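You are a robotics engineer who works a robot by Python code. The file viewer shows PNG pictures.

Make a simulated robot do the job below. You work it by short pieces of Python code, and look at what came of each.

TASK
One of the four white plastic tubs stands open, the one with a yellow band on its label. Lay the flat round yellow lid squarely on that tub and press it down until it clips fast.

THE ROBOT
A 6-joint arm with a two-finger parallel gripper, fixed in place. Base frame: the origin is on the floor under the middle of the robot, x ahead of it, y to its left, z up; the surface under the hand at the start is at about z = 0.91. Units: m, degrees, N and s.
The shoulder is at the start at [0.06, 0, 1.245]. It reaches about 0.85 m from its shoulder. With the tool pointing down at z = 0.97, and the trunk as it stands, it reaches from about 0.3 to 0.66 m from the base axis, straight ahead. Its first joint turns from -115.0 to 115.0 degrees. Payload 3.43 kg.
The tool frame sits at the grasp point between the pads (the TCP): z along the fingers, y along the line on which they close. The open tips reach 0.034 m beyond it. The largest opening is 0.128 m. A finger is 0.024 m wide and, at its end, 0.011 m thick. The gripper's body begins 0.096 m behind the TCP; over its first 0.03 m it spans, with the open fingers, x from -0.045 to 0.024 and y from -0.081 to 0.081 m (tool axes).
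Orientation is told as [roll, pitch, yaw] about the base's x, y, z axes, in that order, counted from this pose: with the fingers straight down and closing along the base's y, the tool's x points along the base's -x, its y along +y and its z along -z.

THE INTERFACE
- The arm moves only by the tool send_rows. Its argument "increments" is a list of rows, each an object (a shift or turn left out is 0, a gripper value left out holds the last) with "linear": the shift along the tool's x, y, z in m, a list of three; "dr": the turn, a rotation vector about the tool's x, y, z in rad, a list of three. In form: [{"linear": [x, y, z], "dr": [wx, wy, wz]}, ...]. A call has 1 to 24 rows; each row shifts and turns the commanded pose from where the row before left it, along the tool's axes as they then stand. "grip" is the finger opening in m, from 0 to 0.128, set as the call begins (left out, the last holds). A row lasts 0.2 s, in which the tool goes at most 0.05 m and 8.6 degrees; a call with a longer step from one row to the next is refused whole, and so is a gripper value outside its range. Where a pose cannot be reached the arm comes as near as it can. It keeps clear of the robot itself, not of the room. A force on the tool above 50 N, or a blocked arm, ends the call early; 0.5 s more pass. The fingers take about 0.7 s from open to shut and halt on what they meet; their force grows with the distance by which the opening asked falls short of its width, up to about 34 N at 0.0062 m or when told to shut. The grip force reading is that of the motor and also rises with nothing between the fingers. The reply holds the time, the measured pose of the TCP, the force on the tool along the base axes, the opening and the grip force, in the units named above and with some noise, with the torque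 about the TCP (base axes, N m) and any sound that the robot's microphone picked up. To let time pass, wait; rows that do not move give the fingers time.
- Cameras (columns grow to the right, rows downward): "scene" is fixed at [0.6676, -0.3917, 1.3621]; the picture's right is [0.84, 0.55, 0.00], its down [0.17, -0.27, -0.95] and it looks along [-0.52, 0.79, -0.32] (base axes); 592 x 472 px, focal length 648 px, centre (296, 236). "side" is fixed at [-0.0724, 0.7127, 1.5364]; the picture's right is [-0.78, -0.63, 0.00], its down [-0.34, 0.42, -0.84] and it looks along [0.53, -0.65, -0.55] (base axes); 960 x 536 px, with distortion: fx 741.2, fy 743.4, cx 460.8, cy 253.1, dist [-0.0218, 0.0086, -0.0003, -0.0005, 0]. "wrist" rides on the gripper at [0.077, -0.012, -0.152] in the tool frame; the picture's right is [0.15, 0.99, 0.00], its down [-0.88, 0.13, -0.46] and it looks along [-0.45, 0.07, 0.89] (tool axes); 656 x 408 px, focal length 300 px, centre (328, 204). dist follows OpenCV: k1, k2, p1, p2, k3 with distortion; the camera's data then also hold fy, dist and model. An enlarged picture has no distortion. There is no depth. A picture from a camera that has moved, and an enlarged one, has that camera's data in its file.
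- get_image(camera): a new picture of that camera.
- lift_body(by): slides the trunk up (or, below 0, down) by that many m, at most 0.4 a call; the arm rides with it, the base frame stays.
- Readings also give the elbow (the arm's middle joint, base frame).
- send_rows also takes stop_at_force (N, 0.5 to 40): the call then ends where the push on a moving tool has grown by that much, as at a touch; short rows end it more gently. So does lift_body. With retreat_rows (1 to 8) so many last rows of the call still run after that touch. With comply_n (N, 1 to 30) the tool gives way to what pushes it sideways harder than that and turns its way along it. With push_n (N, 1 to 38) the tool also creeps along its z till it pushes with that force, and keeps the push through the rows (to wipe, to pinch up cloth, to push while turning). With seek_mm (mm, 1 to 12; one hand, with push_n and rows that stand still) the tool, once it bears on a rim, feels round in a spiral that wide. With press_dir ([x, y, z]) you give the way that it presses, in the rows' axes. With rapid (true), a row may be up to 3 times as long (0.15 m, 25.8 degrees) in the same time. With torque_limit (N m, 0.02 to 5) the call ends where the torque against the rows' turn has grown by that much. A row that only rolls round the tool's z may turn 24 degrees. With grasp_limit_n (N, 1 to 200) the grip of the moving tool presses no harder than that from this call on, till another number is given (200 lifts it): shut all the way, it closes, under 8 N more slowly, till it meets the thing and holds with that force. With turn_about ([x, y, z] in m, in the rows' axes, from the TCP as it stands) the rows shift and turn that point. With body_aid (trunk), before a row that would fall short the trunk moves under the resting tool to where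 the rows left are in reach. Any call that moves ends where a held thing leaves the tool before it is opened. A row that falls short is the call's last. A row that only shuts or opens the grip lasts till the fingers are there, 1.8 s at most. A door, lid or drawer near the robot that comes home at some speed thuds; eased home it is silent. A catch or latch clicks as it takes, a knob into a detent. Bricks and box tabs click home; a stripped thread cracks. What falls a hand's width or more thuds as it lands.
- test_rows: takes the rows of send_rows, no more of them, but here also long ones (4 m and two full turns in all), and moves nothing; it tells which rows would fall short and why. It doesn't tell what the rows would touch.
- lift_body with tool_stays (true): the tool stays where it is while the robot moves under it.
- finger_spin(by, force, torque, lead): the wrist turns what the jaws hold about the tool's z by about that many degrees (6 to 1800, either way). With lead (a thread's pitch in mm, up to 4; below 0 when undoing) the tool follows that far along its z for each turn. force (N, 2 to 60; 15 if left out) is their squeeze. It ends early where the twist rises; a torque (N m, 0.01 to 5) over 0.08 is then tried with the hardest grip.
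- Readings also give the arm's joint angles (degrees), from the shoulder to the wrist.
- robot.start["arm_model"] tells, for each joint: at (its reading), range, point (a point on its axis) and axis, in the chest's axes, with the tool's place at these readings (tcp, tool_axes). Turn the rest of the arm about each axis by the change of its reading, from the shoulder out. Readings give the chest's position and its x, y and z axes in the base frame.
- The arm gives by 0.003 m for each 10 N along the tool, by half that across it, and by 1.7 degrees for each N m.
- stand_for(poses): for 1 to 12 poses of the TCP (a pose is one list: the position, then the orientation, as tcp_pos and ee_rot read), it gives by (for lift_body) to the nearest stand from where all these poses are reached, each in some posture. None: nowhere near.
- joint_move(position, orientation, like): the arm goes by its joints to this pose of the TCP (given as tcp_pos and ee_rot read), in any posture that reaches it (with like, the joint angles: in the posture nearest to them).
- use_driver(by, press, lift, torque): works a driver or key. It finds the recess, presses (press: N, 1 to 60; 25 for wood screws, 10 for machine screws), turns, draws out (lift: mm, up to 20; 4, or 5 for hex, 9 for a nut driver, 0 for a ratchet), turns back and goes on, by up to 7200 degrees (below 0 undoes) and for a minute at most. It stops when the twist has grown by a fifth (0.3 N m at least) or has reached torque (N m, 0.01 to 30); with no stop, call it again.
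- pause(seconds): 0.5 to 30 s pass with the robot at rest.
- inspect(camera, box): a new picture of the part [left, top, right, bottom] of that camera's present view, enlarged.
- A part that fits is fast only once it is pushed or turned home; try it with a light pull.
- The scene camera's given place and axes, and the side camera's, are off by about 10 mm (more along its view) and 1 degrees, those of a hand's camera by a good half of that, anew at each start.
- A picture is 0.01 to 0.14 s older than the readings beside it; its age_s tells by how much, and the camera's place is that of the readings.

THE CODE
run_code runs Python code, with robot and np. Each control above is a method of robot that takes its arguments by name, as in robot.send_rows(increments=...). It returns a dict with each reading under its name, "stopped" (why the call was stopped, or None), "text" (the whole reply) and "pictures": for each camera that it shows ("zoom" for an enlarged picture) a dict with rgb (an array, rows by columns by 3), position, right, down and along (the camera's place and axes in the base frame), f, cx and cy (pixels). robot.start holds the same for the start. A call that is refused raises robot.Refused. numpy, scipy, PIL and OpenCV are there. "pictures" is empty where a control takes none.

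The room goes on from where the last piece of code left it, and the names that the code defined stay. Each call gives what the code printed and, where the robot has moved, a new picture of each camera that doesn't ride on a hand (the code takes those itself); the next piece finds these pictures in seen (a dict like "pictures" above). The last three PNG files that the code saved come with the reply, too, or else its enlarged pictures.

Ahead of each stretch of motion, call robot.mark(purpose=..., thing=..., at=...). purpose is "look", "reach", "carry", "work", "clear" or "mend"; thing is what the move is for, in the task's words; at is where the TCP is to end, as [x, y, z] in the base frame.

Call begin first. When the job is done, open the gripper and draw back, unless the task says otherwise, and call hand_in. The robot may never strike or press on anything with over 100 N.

Request:
begin()

```text
The code runs in /workdir/runs/start0.
clock: 0.0
tcp_pos: [0.3893, 0.2117, 1.2886]
ee_rot: [0.0, 0.1, -0.1]
contact_force: [-0.5, 0.2, -0.4]
wrist_torque: [0.0, -0.02, 0.0]
opening: 0.1279
grasp_force: 0.1
joint angles: [-32.7, 10.1, 0.0, 85.1, 0.0, 84.8, 32.8]
elbow: [0.1339, 0.0465, 1.5316]
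trunk travel left (down, up): [-0.925, 0.065]
chest position: [-0.0011, 0.0006, 1.245]
chest axes: [[1.0, 0.0, 0.0], [0.0, 1.0, 0.0], [0.0, 0.0, 1.0]]
at 0 s; pictures: scene, side
```

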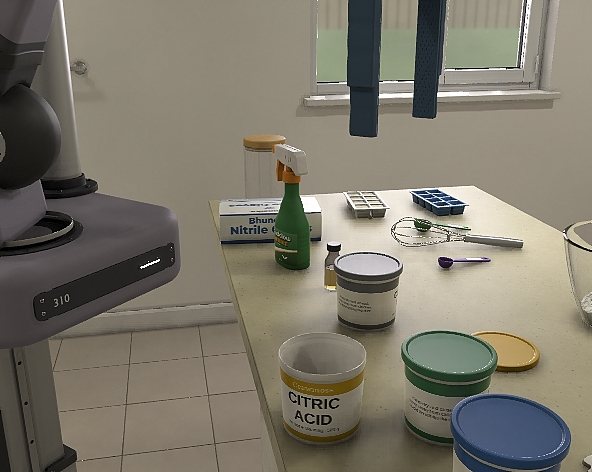

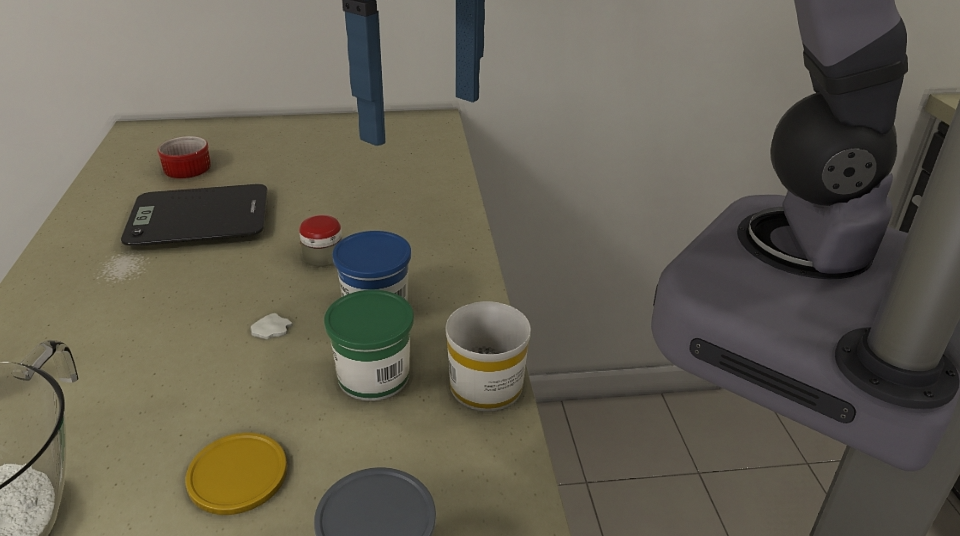

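```python
import numpy as np, cv2, json
from PIL import Image
print({k:(v if k!='pictures' else list(v.keys())) for k,v in robot.start.items() if k!='text'})
for c,p in robot.start['pictures'].items():
    print(c,{k:v for k,v in p.items() if k!='rgb'})
w=robot.get_image(camera='wrist')
print(w['text'])
W0=w['pictures']['wrist']
print({k:v for k,v in W0.items() if k!='rgb'})
Image.fromarray(W0['rgb']).resize((1312,816),Image.LANCZOS).save('w0.png')
z1=robot.inspect(camera='scene',box=[260,310,380,455])['pictures']['zoom']
z2=robot.inspect(camera='scene',box=[445,310,565,395])['pictures']['zoom']
print({k:v for k,v in z1.items() if k!='rgb'},z1['rgb'].shape)
Image.fromarray(z1['rgb']).save('z1.png');Image.fromarray(z2['rgb']).save('z2.png')
```

```text
{'stopped': None, 'clock': 0.0, 'tcp_pos': [0.3893, 0.2117, 1.2886], 'ee_rot': [0.0, 0.1, -0.1], 'contact_force': [-0.5, 0.2, -0.4], 'wrist_torque': [0.0, -0.02, 0.0], 'opening': 0.1279, 'grasp_force': 0.1, 'joint angles': [-32.7, 10.1, 0.0, 85.1, 0.0, 84.8, 32.8], 'elbow': [0.1339, 0.0465, 1.5316], 'trunk travel left (down, up)': [-0.925, 0.065], 'chest position': [-0.0011, 0.0006, 1.245], 'chest axes': [[1.0, 0.0, 0.0], [0.0, 1.0, 0.0], [0.0, 0.0, 1.0]], 'pictures': ['scene', 'wrist', 'side'], 'arm_model': {'at': [-32.75, 10.05, 0.0, 85.08, -0.01, 84.85, 32.82], 'range': [[-112.0, 112.0], [-18.0, 155.0], [0.0, 0.0], [2.0, 147.0], [-164.0, 164.0], [-115.0, 115.0], [-172.0, 172.0]], 'point': [[0.06, 0.0, -0.1], [0.06, 0.0, 0.0], [0.0731, 0.0084, 0.0877], [0.1326, 0.0467, 0.2863], [0.2164, 0.1006, 0.3125], [0.389, 0.2116, 0.2941], [0.3891, 0.2116, 0.2241]], 'axis': [[0.0, 0.0, -1.0], [-0.5409, 0.8411, 0.0], [0.0, 0.0, 0.0], [-0.5409, 0.8411, 0.0], [0.8377, 0.5388, -0.0895], [-0.5409, 0.8411, -0.0002], [0.0003, 0.0, -1.0]],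 'slides': [False, False, False, False, False, False, False], 'tcp': [0.3891, 0.2116, 0.0431], 'tool_axes': [[-1.0, 0.0012, -0.0003], [0.0012, 1.0, 0.0], [0.0003, 0.0, -1.0]]}}
scene {'position': array([ 0.6676, -0.3917,  1.3621]), 'right': array([0.8371, 0.5471, 0.    ]), 'down': array([ 0.1748, -0.2674, -0.9476]), 'along': array([-0.5184,  0.7932, -0.3195]), 'f': 648.4, 'cx': 296.0, 'cy': 236.0, 'age_s': 0.094}
wrist {'position': array([0.3118, 0.2006, 1.4396]), 'right': array([-0.1459,  0.9893,  0.0015]), 'down': array([0.881 , 0.1292, 0.4552]), 'along': array([ 0.4502,  0.0677, -0.8904]), 'f': 300.4, 'cx': 328.0, 'cy': 204.0, 'age_s': 0.1}
side {'position': array([-0.0724,  0.7127,  1.5364]), 'right': array([-0.7779, -0.6284,  0.    ]), 'down': array([-0.3426,  0.4242, -0.8383]), 'along': array([ 0.5267, -0.6521, -0.5453]), 'f': 741.2, 'cx': 460.8, 'cy': 253.1, 'fy': 743.4, 'dist': array([-0.0218,  0.0086, -0.0003, -0.0005,  0.    ]), 'model': 'radial', 'age_s': 0.093}
taken
{'position': array([0.3118, 0.2006, 1.4396]), 'right': array([-0.1459,  0.9893,  0.0015]), 'down': array([0.881 , 0.1292, 0.4552]), 'along': array([ 0.4502,  0.0677, -0.8904]), 'f': 300.4, 'cx': 328.0, 'cy': 204.0, 'age_s': 0.1}
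{'position': array([ 0.6676, -0.3917,  1.3621]), 'right': array([0.8371, 0.5471, 0.    ]), 'down': array([ 0.1748, -0.2674, -0.9476]), 'along': array([-0.5184,  0.7932, -0.3195]), 'f': 2110.7, 'cx': 217.9, 'cy': -240.9, 'age_s': 0.094} (472, 592, 3)
at 0 s; pictures: w0.png, z1.png, z2.png
```

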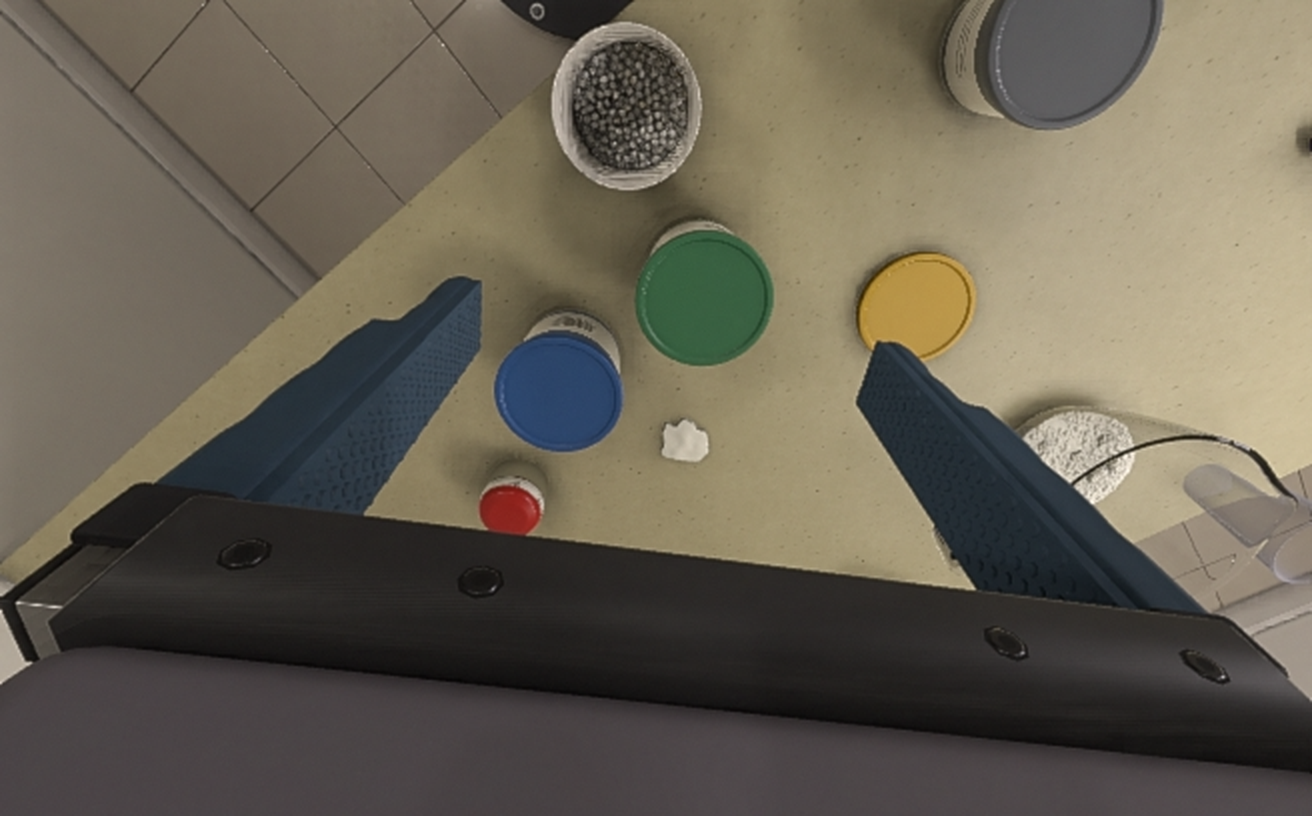

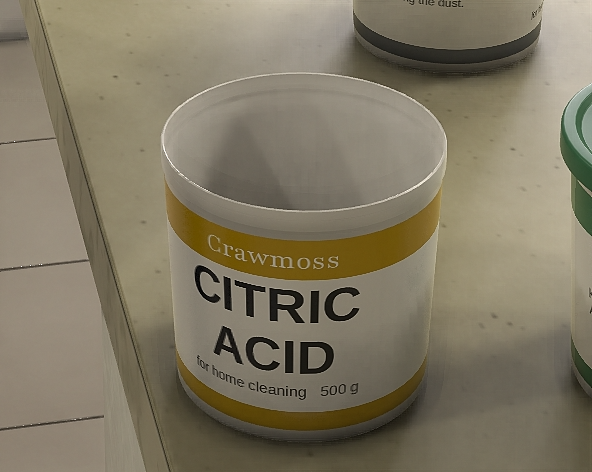

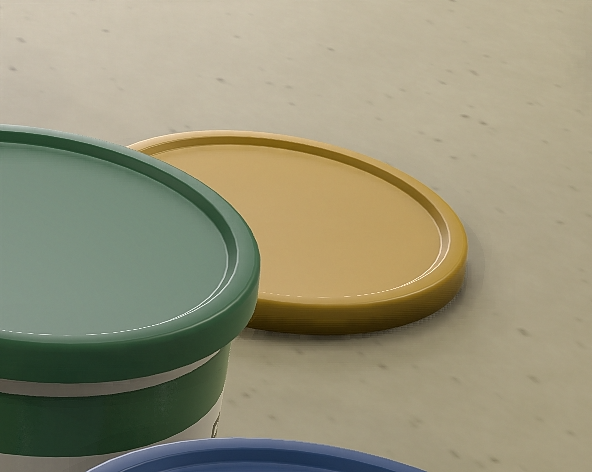

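```python
z3=robot.inspect(camera='side',box=[420,290,560,420])['pictures']['zoom']
z4=robot.inspect(camera='side',box=[165,420,315,525])['pictures']['zoom']
z5=robot.inspect(camera='wrist',box=[260,0,400,100])['pictures']['zoom']
z6=robot.inspect(camera='wrist',box=[400,115,520,195])['pictures']['zoom']
for n,z in [('z3',z3),('z4',z4),('z5',z5),('z6',z6)]:
    print(n,{k:v for k,v in z.items() if k!='rgb'},z['rgb'].shape)
Image.fromarray(z6['rgb']).save('z6.png')
Image.fromarray(z3['rgb']).save('z3.png');Image.fromarray(z4['rgb']).save('z4.png');Image.fromarray(z5['rgb']).save('z5.png')
```

```text
z3 {'position': array([-0.0724,  0.7127,  1.5364]), 'right': array([-0.7779, -0.6284,  0.    ]), 'down': array([-0.3426,  0.4242, -0.8383]), 'along': array([ 0.5267, -0.6521, -0.5453]), 'f': 3065.6, 'cx': 358.7, 'cy': -152.2, 'age_s': 0.093} (538, 960, 3)
z4 {'position': array([-0.0724,  0.7127,  1.5364]), 'right': array([-0.7779, -0.6284,  0.    ]), 'down': array([-0.3426,  0.4242, -0.8383]), 'along': array([ 0.5267, -0.6521, -0.5453]), 'f': 3761.7, 'cx': 1605.0, 'cy': -846.4, 'age_s': 0.093} (538, 960, 3)
z5 {'position': array([0.3118, 0.2006, 1.4396]), 'right': array([-0.1459,  0.9893,  0.0015]), 'down': array([0.881 , 0.1292, 0.4552]), 'along': array([ 0.4502,  0.0677, -0.8904]), 'f': 1225.7, 'cx': 319.8, 'cy': 832.3, 'age_s': 0.1} (408, 656, 3)
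z6 {'position': array([0.3118, 0.2006, 1.4396]), 'right': array([-0.1459,  0.9893,  0.0015]), 'down': array([0.881 , 0.1292, 0.4552]), 'along': array([ 0.4502,  0.0677, -0.8904]), 'f': 1532.1, 'cx': -345.2, 'cy': 453.9, 'age_s': 0.1} (408, 656, 3)
at 0 s; pictures: z3.png, z4.png, z5.png
```

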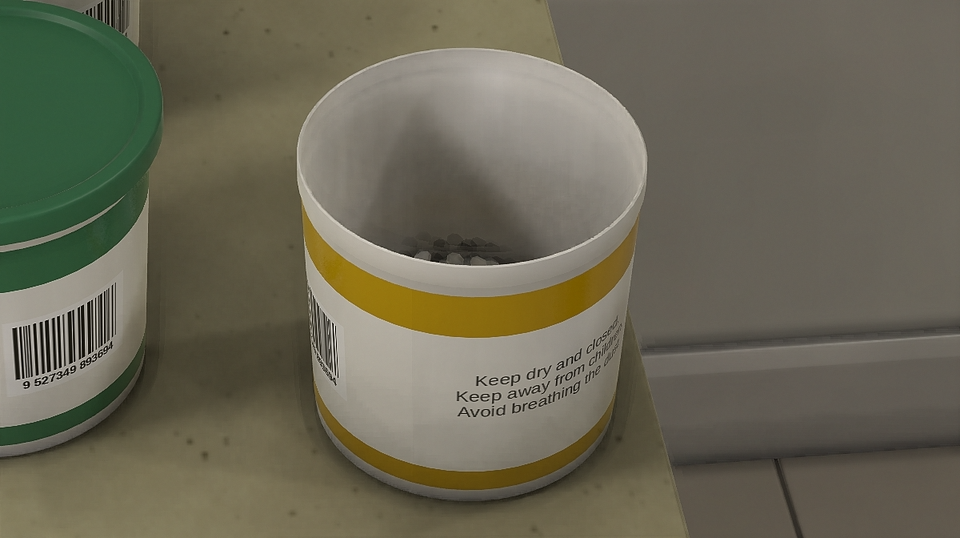

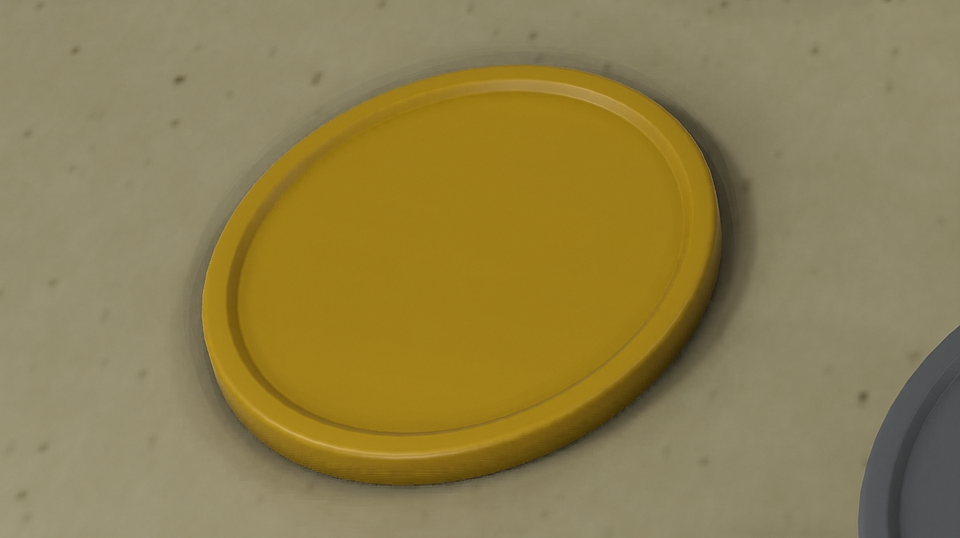

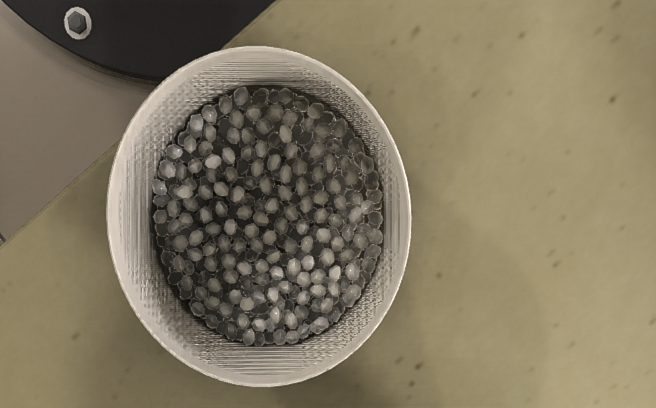

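View /workdir/runs/start0/z6.png

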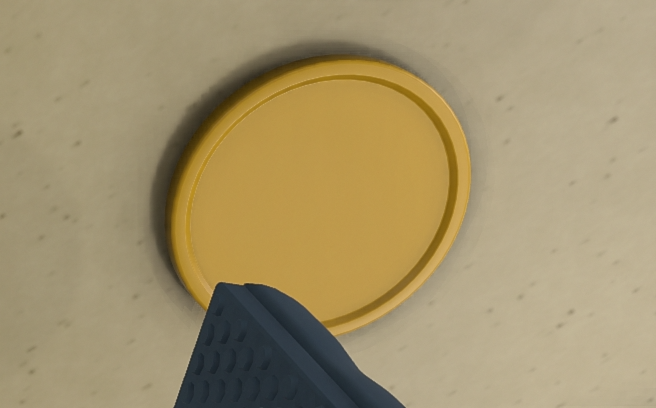

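```python
from scipy.optimize import least_squares
from scipy.spatial.transform import Rotation as Rot
from scipy.ndimage import map_coordinates, gaussian_filter
def ray(c,u,v):
    d=c['along']+c['right']*(u-c['cx'])/c['f']+c['down']*(v-c['cy'])/c.get('fy',c['f'])
    return d/np.linalg.norm(d)
def onz(c,u,v,z):
    d=ray(c,u,v); return c['position']+d*(z-c['position'][2])/d[2]
def proj(c,P):
    P=np.atleast_2d(P)-c['position']
    M=np.linalg.inv(np.array([c['right'],c['down'],c['along']]).T)
    q=P@M.T
    x=q[:,0]/q[:,2];y=q[:,1]/q[:,2]
    if 'dist' in c and c['dist'] is not None:
        k1,k2,p1,p2,k3=c['dist'];r2=x*x+y*y;s=1+k1*r2+k2*r2**2+k3*r2**3
        x,y=x*s+2*p1*x*y+p2*(r2+2*x*x),y*s+p1*(r2+2*y*y)+2*p2*x*y
    return np.c_[c['cx']+c['f']*x,c['cy']+c.get('fy',c['f'])*y]
def circ2(P):
    A=np.c_[2*P[:,0],2*P[:,1],np.ones(len(P))];b=(P[:,:2]**2).sum(1)
    s=np.linalg.lstsq(A,b,rcond=None)[0];r=np.sqrt(s[2]+s[0]**2+s[1]**2)
    return s[:2],r,np.std(np.linalg.norm(P[:,:2]-s[:2],axis=1))
tub={'scene':(z1,[(162,137),(185,101),(240,78),(300,72),(370,82),(425,108),(447,146),(425,183),(370,205),(310,211),(240,205),(185,178)]),
'side':(z3,[(297,155),(320,103),(390,60),(470,48),(560,64),(620,103),(647,160),(620,217),(550,256),(470,266),(390,252),(320,207)]),
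'wrist':(z5,[(107,212),(125,130),(180,67),(250,46),(330,72),(388,135),(411,222),(390,302),(335,365),(262,387),(185,362),(128,295)])}
lid={'side':(z4,[(202,310),(225,225),(290,150),(400,87),(530,65),(640,92),(700,148),(718,205),(690,295),(610,375),(500,435),(400,455),(300,440),(225,385)]),
'wrist':(z6,[(470,165),(455,112),(410,71),(345,60),(280,76),(220,120),(183,180),(175,230),(188,282),(345,333),(400,300),(450,235)]),
'scene':(z2,[(130,146),(220,130),(320,141),(410,178),(455,212),(467,243),(440,282),(380,303),(320,309),(262,303)])}
for name,D,zs in [('tub',tub,[0.98,0.99,1.0,1.01,1.02]),('lid',lid,[0.90,0.91,0.92,0.93])]:
    for z in zs:
        for k,(c,pts) in D.items():
            P=np.array([onz(c,u,v,z) for u,v in pts]); cc,r,s=circ2(P)
            print(name,z,k,cc.round(4),round(r,4),round(s,5))
```

```text
tub 0.98 scene [0.3139 0.2074] 0.0527 0.00044
tub 0.98 side [0.3383 0.1521] 0.0501 0.00022
tub 0.98 wrist [0.3207 0.1818] 0.0508 0.00043
tub 0.99 scene [0.3232 0.1917] 0.0513 0.00043
tub 0.99 side [0.3309 0.1622] 0.0492 0.00022
tub 0.99 wrist [0.3205 0.1822] 0.0497 0.00042
tub 1.0 scene [0.3324 0.176 ] 0.0499 0.00042
tub 1.0 side [0.3236 0.1722] 0.0483 0.00022
tub 1.0 wrist [0.3203 0.1826] 0.0486 0.00041
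tub 1.01 scene [0.3417 0.1603] 0.0485 0.0004
tub 1.01 side [0.3162 0.1823] 0.0474 0.00021
tub 1.01 wrist [0.3201 0.183 ] 0.0475 0.0004
tub 1.02 scene [0.3509 0.1447] 0.0471 0.00039
tub 1.02 side [0.3088 0.1924] 0.0465 0.00021
tub 1.02 wrist [0.3199 0.1834] 0.0464 0.00039
lid 0.9 side [0.4626 0.4405] 0.0529 0.00061
lid 0.9 wrist [0.4483 0.4676] 0.0528 0.00063
lid 0.9 scene [0.4529 0.4872] 0.0548 0.0006
lid 0.91 side [0.4542 0.4447] 0.0521 0.0006
lid 0.91 wrist [0.4458 0.4626] 0.0519 0.00062
lid 0.91 scene [0.4575 0.4682] 0.0536 0.00058
lid 0.92 side [0.4458 0.449 ] 0.0512 0.00059
lid 0.92 wrist [0.4432 0.4577] 0.0509 0.00061
lid 0.92 scene [0.4622 0.4492] 0.0524 0.00057
lid 0.93 side [0.4374 0.4533] 0.0504 0.00058
lid 0.93 wrist [0.4407 0.4527] 0.0499 0.0006
lid 0.93 scene [0.4668 0.4302] 0.0512 0.00056
at 0 s; pictures: none, as the robot has not moved
```

```python
S0=robot.start['pictures']
print('edge scene',[onz(S0['scene'],u,v,0.91).round(3) for u,v in [(209,200),(262,385),(283,465)]])
print('edge side',[onz(S0['side'],u,v,0.91).round(3) for u,v in [(459,110),(509,300),(568,530)]])
for n,(u,v,z) in dict(green=(705/2,298/2,1.005),blue=(559/2,392/2,1.005),grey=(1075/2,50/2,1.005),bowl=(1075/2,455/2,0.93)).items(): print(n,onz(W0,u,v,z).round(3))
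print(robot.stand_for(poses=[[0.445,0.455,0.944,0,0,0],[0.445,0.455,1.08,0,0,0],[0.321,0.181,1.02,0,0,0],[0.321,0.181,1.1,0,0,0]]))
R0=np.diag([-1.,1,-1])
def Rof(e): return Rot.from_euler('xyz',e,degrees=True).as_matrix()@R0
p0=np.array(robot.start['tcp_pos']);Rs=Rof(robot.start['ee_rot'])
print(robot.test_rows(increments=[{'linear':(Rs.T@(np.array([0.445,0.455,0.944])-p0)).tolist()}]))
f1=robot.inspect(camera='scene',box=[330,50,460,150])['pictures']['zoom']
f2=robot.inspect(camera='side',box=[330,50,510,155])['pictures']['zoom']
f3=robot.inspect(camera='wrist',box=[190,100,490,260])['pictures']['zoom']
for n,z in [('f1',f1),('f2',f2),('f3',f3)]: Image.fromarray(z['rgb']).save(n+'.png')
```

```text
edge scene [array([-0.417,  0.853,  0.91 ]), array([0.228, 0.2  , 0.91 ]), array([0.34 , 0.084, 0.91 ])]
edge side [array([ 0.898, -0.482,  0.91 ]), array([0.404, 0.015, 0.91 ]), array([0.137, 0.285, 0.91 ])]
green [0.435 0.256 1.005]
blue [0.529 0.155 1.005]
grey [0.246 0.455 1.005]
bowl [0.561 0.659 0.93 ]
{'stopped': None, 'text': 'by: None', 'by': None, 'pictures': {}}
{'stopped': None, 'text': 'every row is in reach', 'every row is in reach': '', 'pictures': {}}
at 0 s; pictures: scene, side, f1.png, f2.png, f3.png
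```

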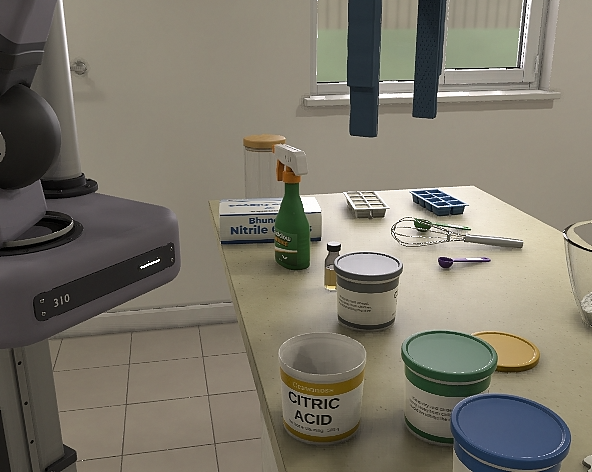

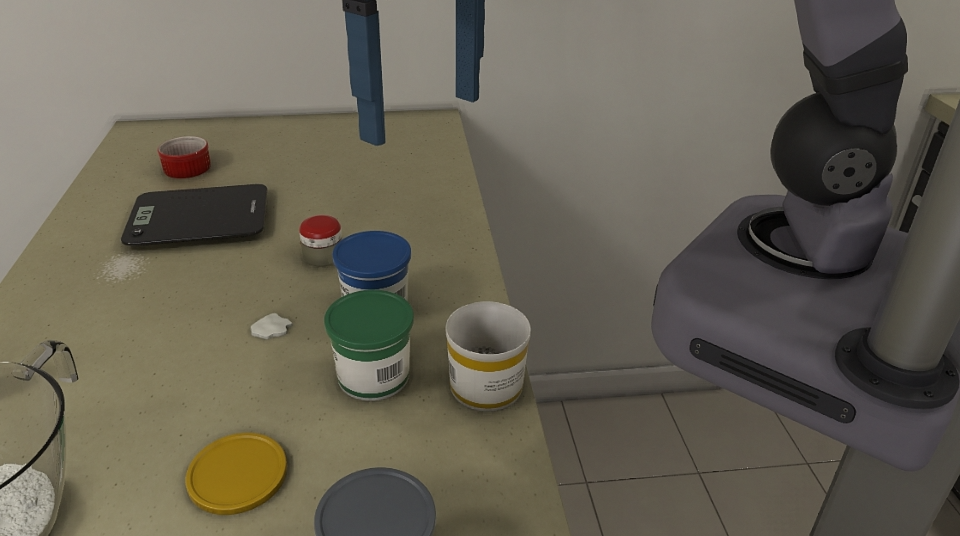

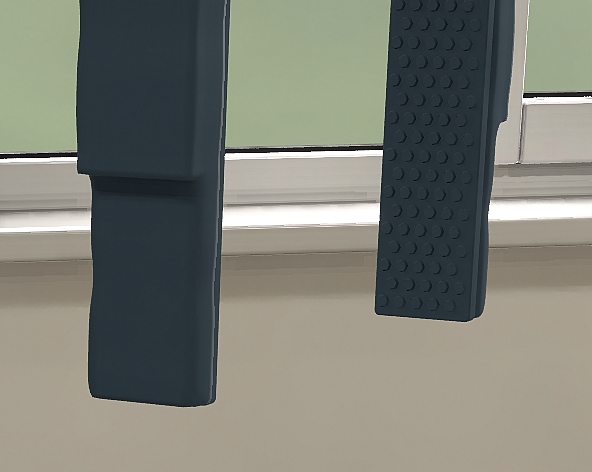

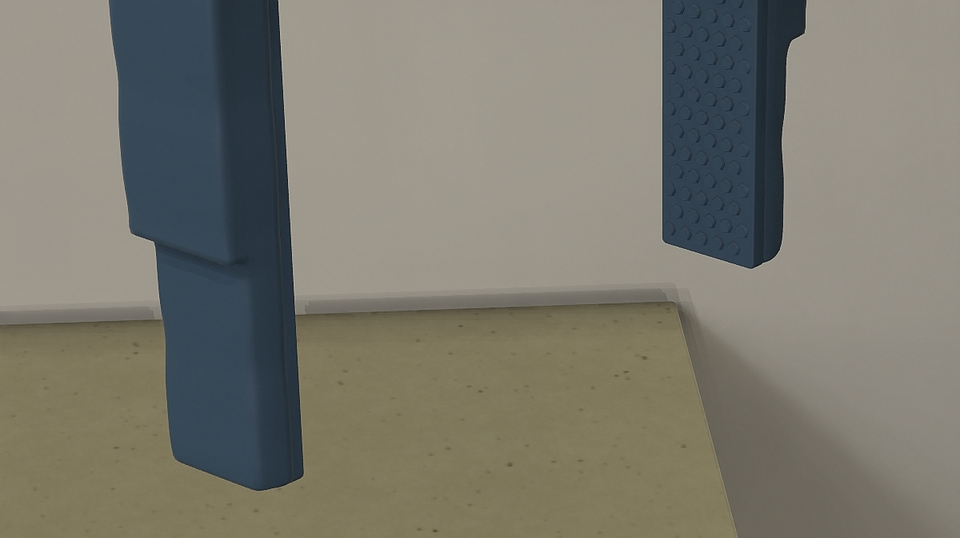

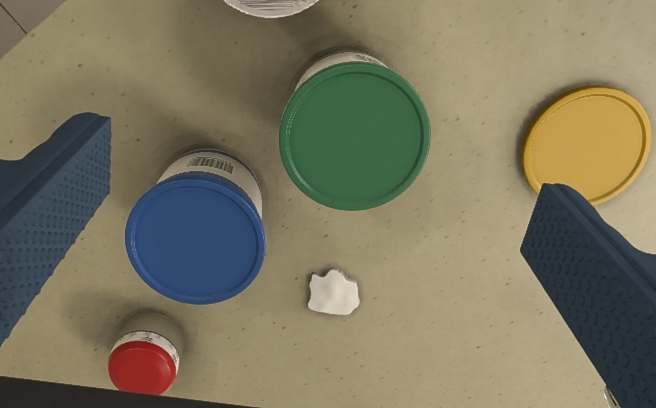

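```python
def rows_between(pa,Ra,pb,Rb):
    return {'linear':(Ra.T@(np.array(pb)-np.array(pa))).tolist(),'dr':Rot.from_matrix(Ra.T@Rb).as_rotvec().tolist()}
for P in [[0.445,0.455,0.944],[0.445,0.455,1.0],[0.445,0.455,1.08],[0.321,0.181,1.02],[0.321,0.181,1.1]]:
    for yaw in [0,30,45]:
        t=robot.test_rows(increments=[rows_between(p0,Rs,P,Rof([0,0,yaw]))])['text']
        print(P,yaw,t,'|',robot.stand_for(poses=[P+[0,0,yaw]])['text'])
```

```text
[0.445, 0.455, 0.944] 0 every row is in reach | by: None
[0.445, 0.455, 0.944] 30 every row is in reach | by: None
[0.445, 0.455, 0.944] 45 every row is in reach | by: None
[0.445, 0.455, 1.0] 0 every row is in reach | by: None
[0.445, 0.455, 1.0] 30 every row is in reach | by: None
[0.445, 0.455, 1.0] 45 every row is in reach | by: None
[0.445, 0.455, 1.08] 0 every row is in reach | by: None
[0.445, 0.455, 1.08] 30 every row is in reach | by: None
[0.445, 0.455, 1.08] 45 every row is in reach | by: None
[0.321, 0.181, 1.02] 0 every row is in reach | by: 0.0
[0.321, 0.181, 1.02] 30 every row is in reach | by: 0.0
[0.321, 0.181, 1.02] 45 every row is in reach | by: 0.0
[0.321, 0.181, 1.1] 0 every row is in reach | by: 0.0
[0.321, 0.181, 1.1] 30 every row is in reach | by: 0.0
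[0.321, 0.181, 1.1] 45 every row is in reach | by: 0.0
at 0 s; pictures: scene, side
```

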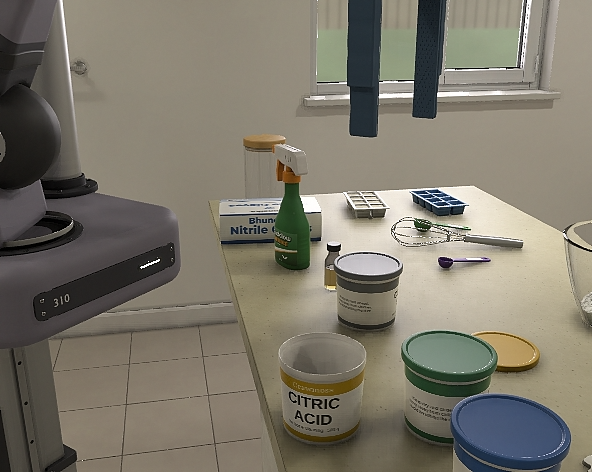

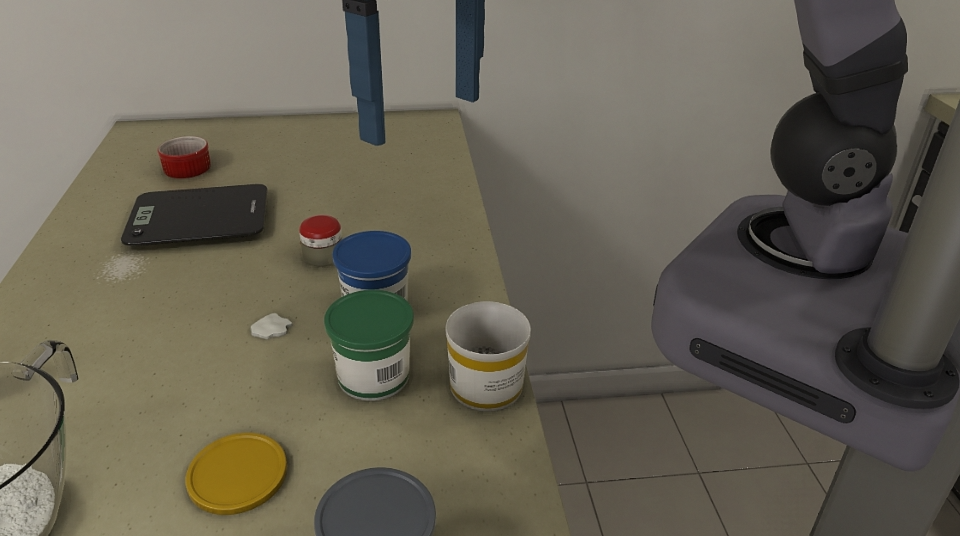

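```python
LOG=[]
def state(r): return np.array(r['tcp_pos']),Rof(r['ee_rot'])
def make_rows(pa,Ra,pts,Rs_):
    rows=[];p=np.array(pa);R=Ra
    for q,Q in zip(pts,Rs_):
        rows.append(rows_between(p,R,q,Q));p=np.array(q);R=Q
    return rows
def ease(n):
    t=np.arange(1,n+1)/n
    return 0.5-0.5*np.cos(np.pi*t)
def bez(ctrl,s):
    c=[np.array(x,float) for x in ctrl]
    while len(c)>1: c=[a*(1-s)+b*s for a,b in zip(c[:-1],c[1:])]
    return c[0]
def path(pa,Ra,ctrl,Rb,n):
    C=[pa]+list(ctrl)
    ss=np.linspace(0,1,400);PP=np.array([bez(C,s) for s in ss]);L=np.r_[0,np.cumsum(np.linalg.norm(np.diff(PP,axis=0),axis=1))]
    e=ease(n);rv=Rot.from_matrix(Ra.T@Rb).as_rotvec()
    pts=[bez(C,np.interp(x*L[-1],L,ss)) for x in e]
    RR=[Ra@Rot.from_rotvec(rv*x).as_matrix() for x in e]
    rows=make_rows(pa,Ra,pts,RR)
    print('max step',round(max(np.linalg.norm(r['linear']) for r in rows),4),round(max(np.degrees(np.linalg.norm(r['dr'])) for r in rows),2))
    return rows
RG=Rof([0,0,45])
hover=np.array([0.442,0.453,1.0])
rows=path(p0,Rs,[[0.425,0.39,1.17],hover],RG,14)
t=robot.test_rows(increments=rows)['text'];print(t)
if t.startswith('every row'):
    robot.mark(purpose='reach',thing='yellow lid',at=hover.tolist())
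    r=robot.send_rows(increments=rows,grip=0.128);print(r['text'])
    w=robot.get_image(camera='wrist');W1=w['pictures']['wrist'];r1=r
    print({k:v for k,v in W1.items() if k!='rgb'})
    Image.fromarray(W1['rgb']).resize((1312,816),Image.LANCZOS).save('w1.png')
```

```text
max step 0.043 5.02
every row is in reach
clock: 3.3
tcp_pos: [0.4417, 0.453, 0.9994]
ee_rot: [-0.2, 0.2, 45.1]
contact_force: [-0.2, -0.1, -0.2]
wrist_torque: [-0.02, 0.0, 0.01]
opening: 0.1279
grasp_force: 0.1
joint angles: [-50.0, 72.1, 0.0, 34.6, -0.2, 73.5, 4.9]
elbow: [0.2495, 0.2259, 1.2996]
joints allow a turn about the tool's z of: [160.0, -170.0]
trunk travel left (down, up): [-0.925, 0.065]
chest position: [-0.0011, 0.0006, 1.245]
chest axes: [[1.0, 0.0, 0.0], [0.0, 1.0, 0.0], [0.0, 0.0, 1.0]]
{'position': array([0.3967, 0.3919, 1.1497]), 'right': array([-0.8045,  0.594 , -0.004 ]), 'down': array([0.5282, 0.7184, 0.4527]), 'along': array([ 0.2718,  0.3621, -0.8917]), 'f': 300.4, 'cx': 328.0, 'cy': 204.0, 'age_s': 0.091}
at 3 s; pictures: scene, side, w1.png
```

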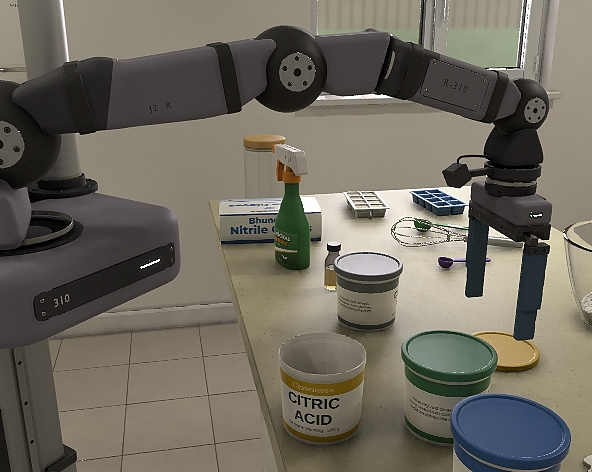

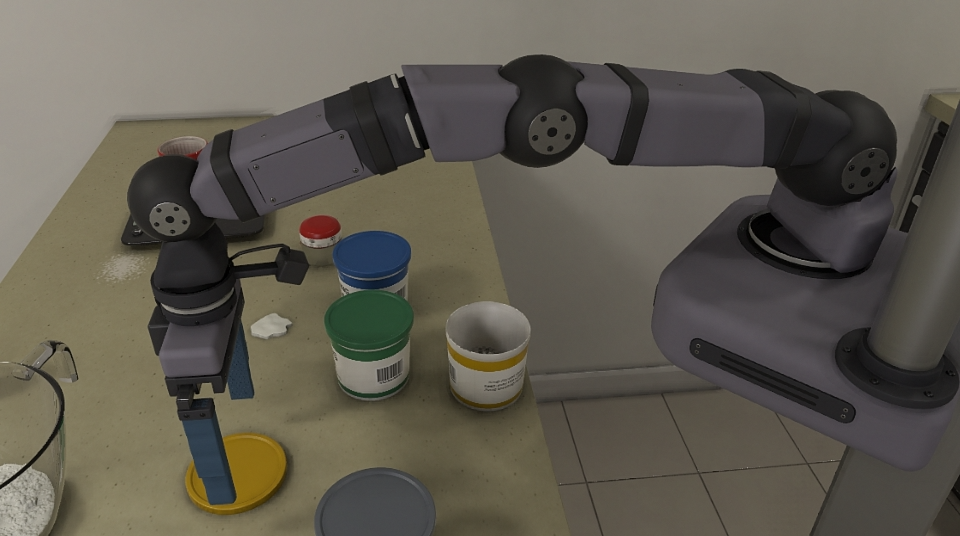

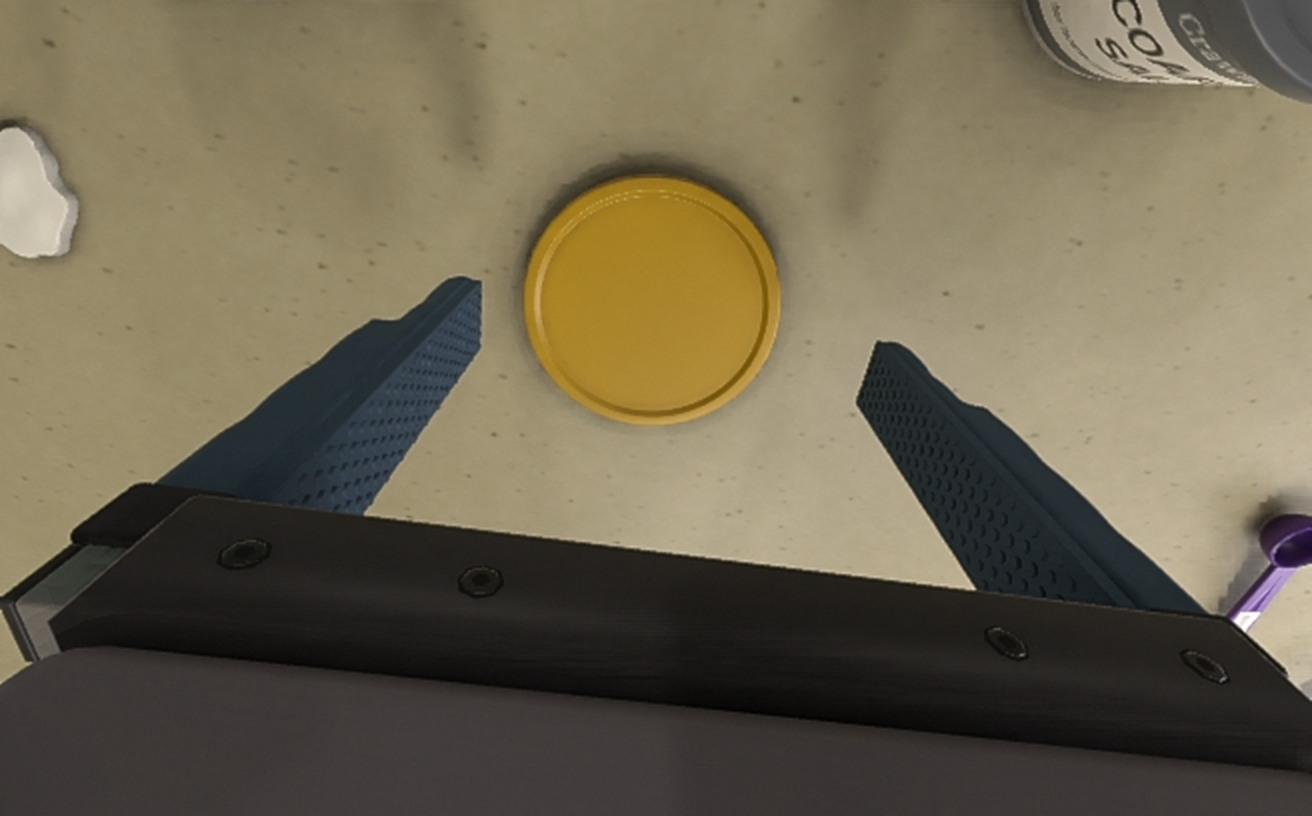

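```python
def zoom(cam,box,name=None):
    z=robot.inspect(camera=cam,box=box)['pictures']['zoom']
    if name: Image.fromarray(z['rgb']).save(name+'.png')
    return z
g1=zoom('wrist',[250,80,400,220],'g1')
g2=zoom('scene',[445,265,565,360],'g2')
g3=zoom('side',[150,380,320,520],'g3')
g4=zoom('wrist',[200,120,280,190]);g5=zoom('wrist',[400,155,480,225])
Image.fromarray(np.hstack([g4['rgb'],g5['rgb']])).save('/tmp/g45.png')
ps=[robot.get_image(camera='wrist') for i in range(1)]
print(ps[0].keys())
```

```text
dict_keys(['stopped', 'text', 'taken', 'pictures'])
at 3 s; pictures: g2.png, g3.png, g45.png
```

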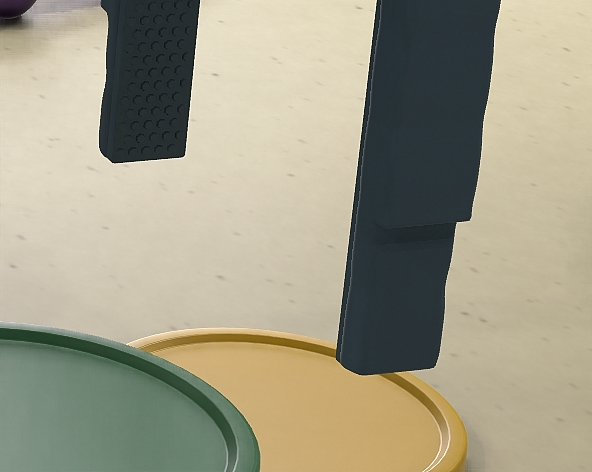

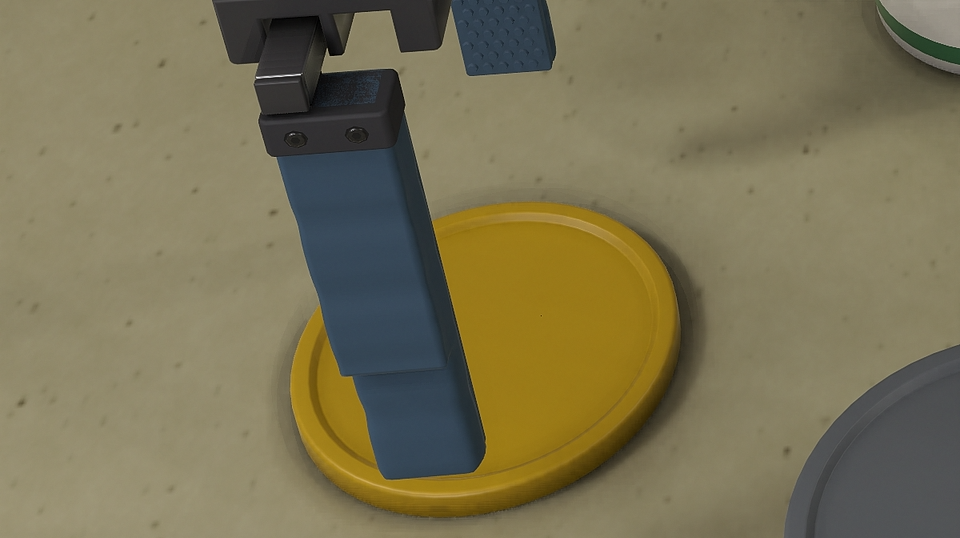

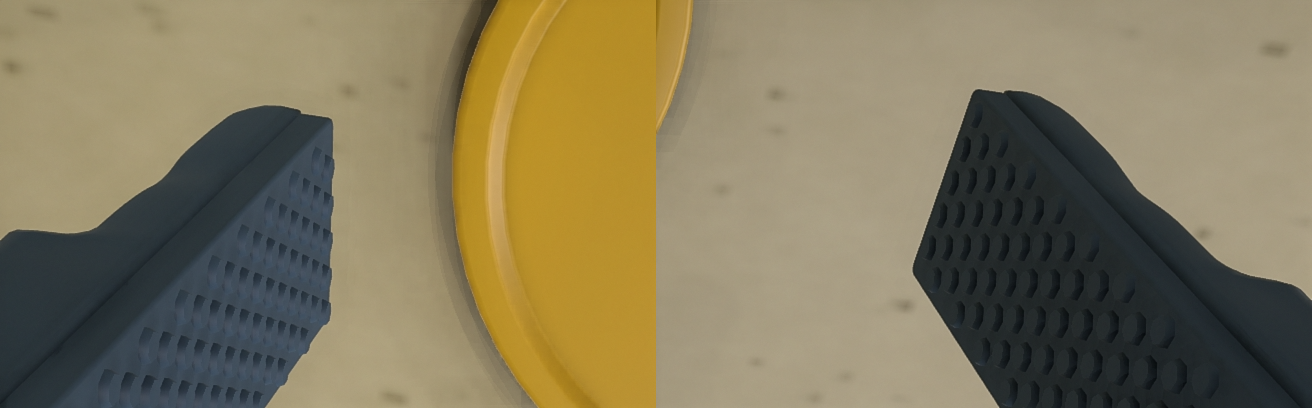

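View /tmp/g45.png

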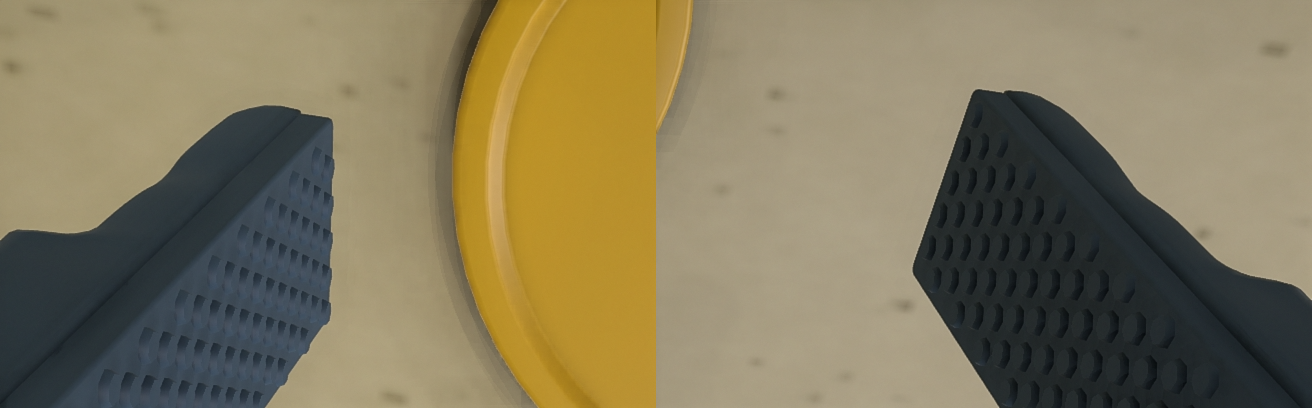

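```python
from scipy.spatial import ConvexHull
pose0=(p0,Rs);pose1=state(r1)
def refine(c,pts,n=72,w=5,sig=1.0,skip=None):
    e=cv2.fitEllipse(np.array(pts,np.float32));(cx,cy),(a,b),an=e;an=np.radians(an)
    im=gaussian_filter(c['rgb'].astype(float),(sig,sig,0));out=[]
    for t in np.linspace(0,2*np.pi,n,endpoint=False):
        q=np.array([a/2*np.cos(t),b/2*np.sin(t)]);nn=np.array([np.cos(t)/a,np.sin(t)/b]);nn/=np.linalg.norm(nn)
        M=np.array([[np.cos(an),-np.sin(an)],[np.sin(an),np.cos(an)]]);q=M@q+[cx,cy];nn=M@nn
        s=np.arange(-w,w+.01,.25);xy=q+s[:,None]*nn
        v=np.array([map_coordinates(im[...,k],[xy[:,1],xy[:,0]],order=1,mode='nearest') for k in range(3)]).T
        g=np.linalg.norm(np.gradient(v,axis=0),axis=1);i=np.argmax(g)
        if 0<i<len(s)-1 and (skip is None or not skip(*xy[i])): out.append(xy[i])
    return np.array(out)
def yellow_sil(c,thr=0.55,n=90,seed=None):
    im=gaussian_filter(c['rgb'].astype(float),(0.8,0.8,0))
    s=(im[...,0]-im[...,2])/(im[...,0]+1)
    m=((s>thr)&(im[...,0]>im[...,1])).astype(np.uint8)
    nl,lab,st,_=cv2.connectedComponentsWithStats(m)
    k=1+np.argmax(st[1:,4]) if seed is None else lab[seed[1],seed[0]]
    cs=cv2.findContours((lab==k).astype(np.uint8),cv2.RETR_EXTERNAL,cv2.CHAIN_APPROX_NONE)[0]
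    C=max(cs,key=len)[:,0,:].astype(float);ce=C.mean(0)
    C=C+0.5*(C-ce)/np.linalg.norm(C-ce,axis=1)[:,None]
    return C[np.linspace(0,len(C)-1,n).astype(int)]
L_z4=yellow_sil(z4,0.55);L_g1=yellow_sil(g1,0.48);L_z6=yellow_sil(z6,0.42);L_z2=yellow_sil(z2,0.42)
L_z6=L_z6[~((L_z6[:,1]>275)&(L_z6[:,0]>200)&(L_z6[:,0]<340))]
L_z2=L_z2[(L_z2[:,0]>268)|((L_z2[:,1]<140)&(L_z2[:,0]>150))]
T={k:refine(c,p) for k,(c,p) in tub.items()}
def draw(c,ptsl,cols=[(255,0,0),(0,0,255),(0,255,0)]):
    im=c['rgb'].copy()
    for pts,col in zip(ptsl,cols):
        for u,v in pts: cv2.circle(im,(int(round(u)),int(round(v))),1,col,-1)
    return im
def mosaic(ims,name,cols=2):
    H=max(i.shape[0] for i in ims);W=max(i.shape[1] for i in ims);R=(len(ims)+cols-1)//cols
    M=np.zeros((H*R,W*cols,3),np.uint8)
    for k,i in enumerate(ims): M[(k//cols)*H:(k//cols)*H+i.shape[0],(k%cols)*W:(k%cols)*W+i.shape[1]]=i
    Image.fromarray(M).save(name)
mosaic([draw(z4,[L_z4]),draw(g1,[L_g1]),draw(z6,[L_z6]),draw(z2,[L_z2])],'m1.png')
mosaic([draw(tub[k][0],[T[k]]) for k in T],'m2.png')
```

```text
at 3 s; pictures: m1.png, m2.png
```

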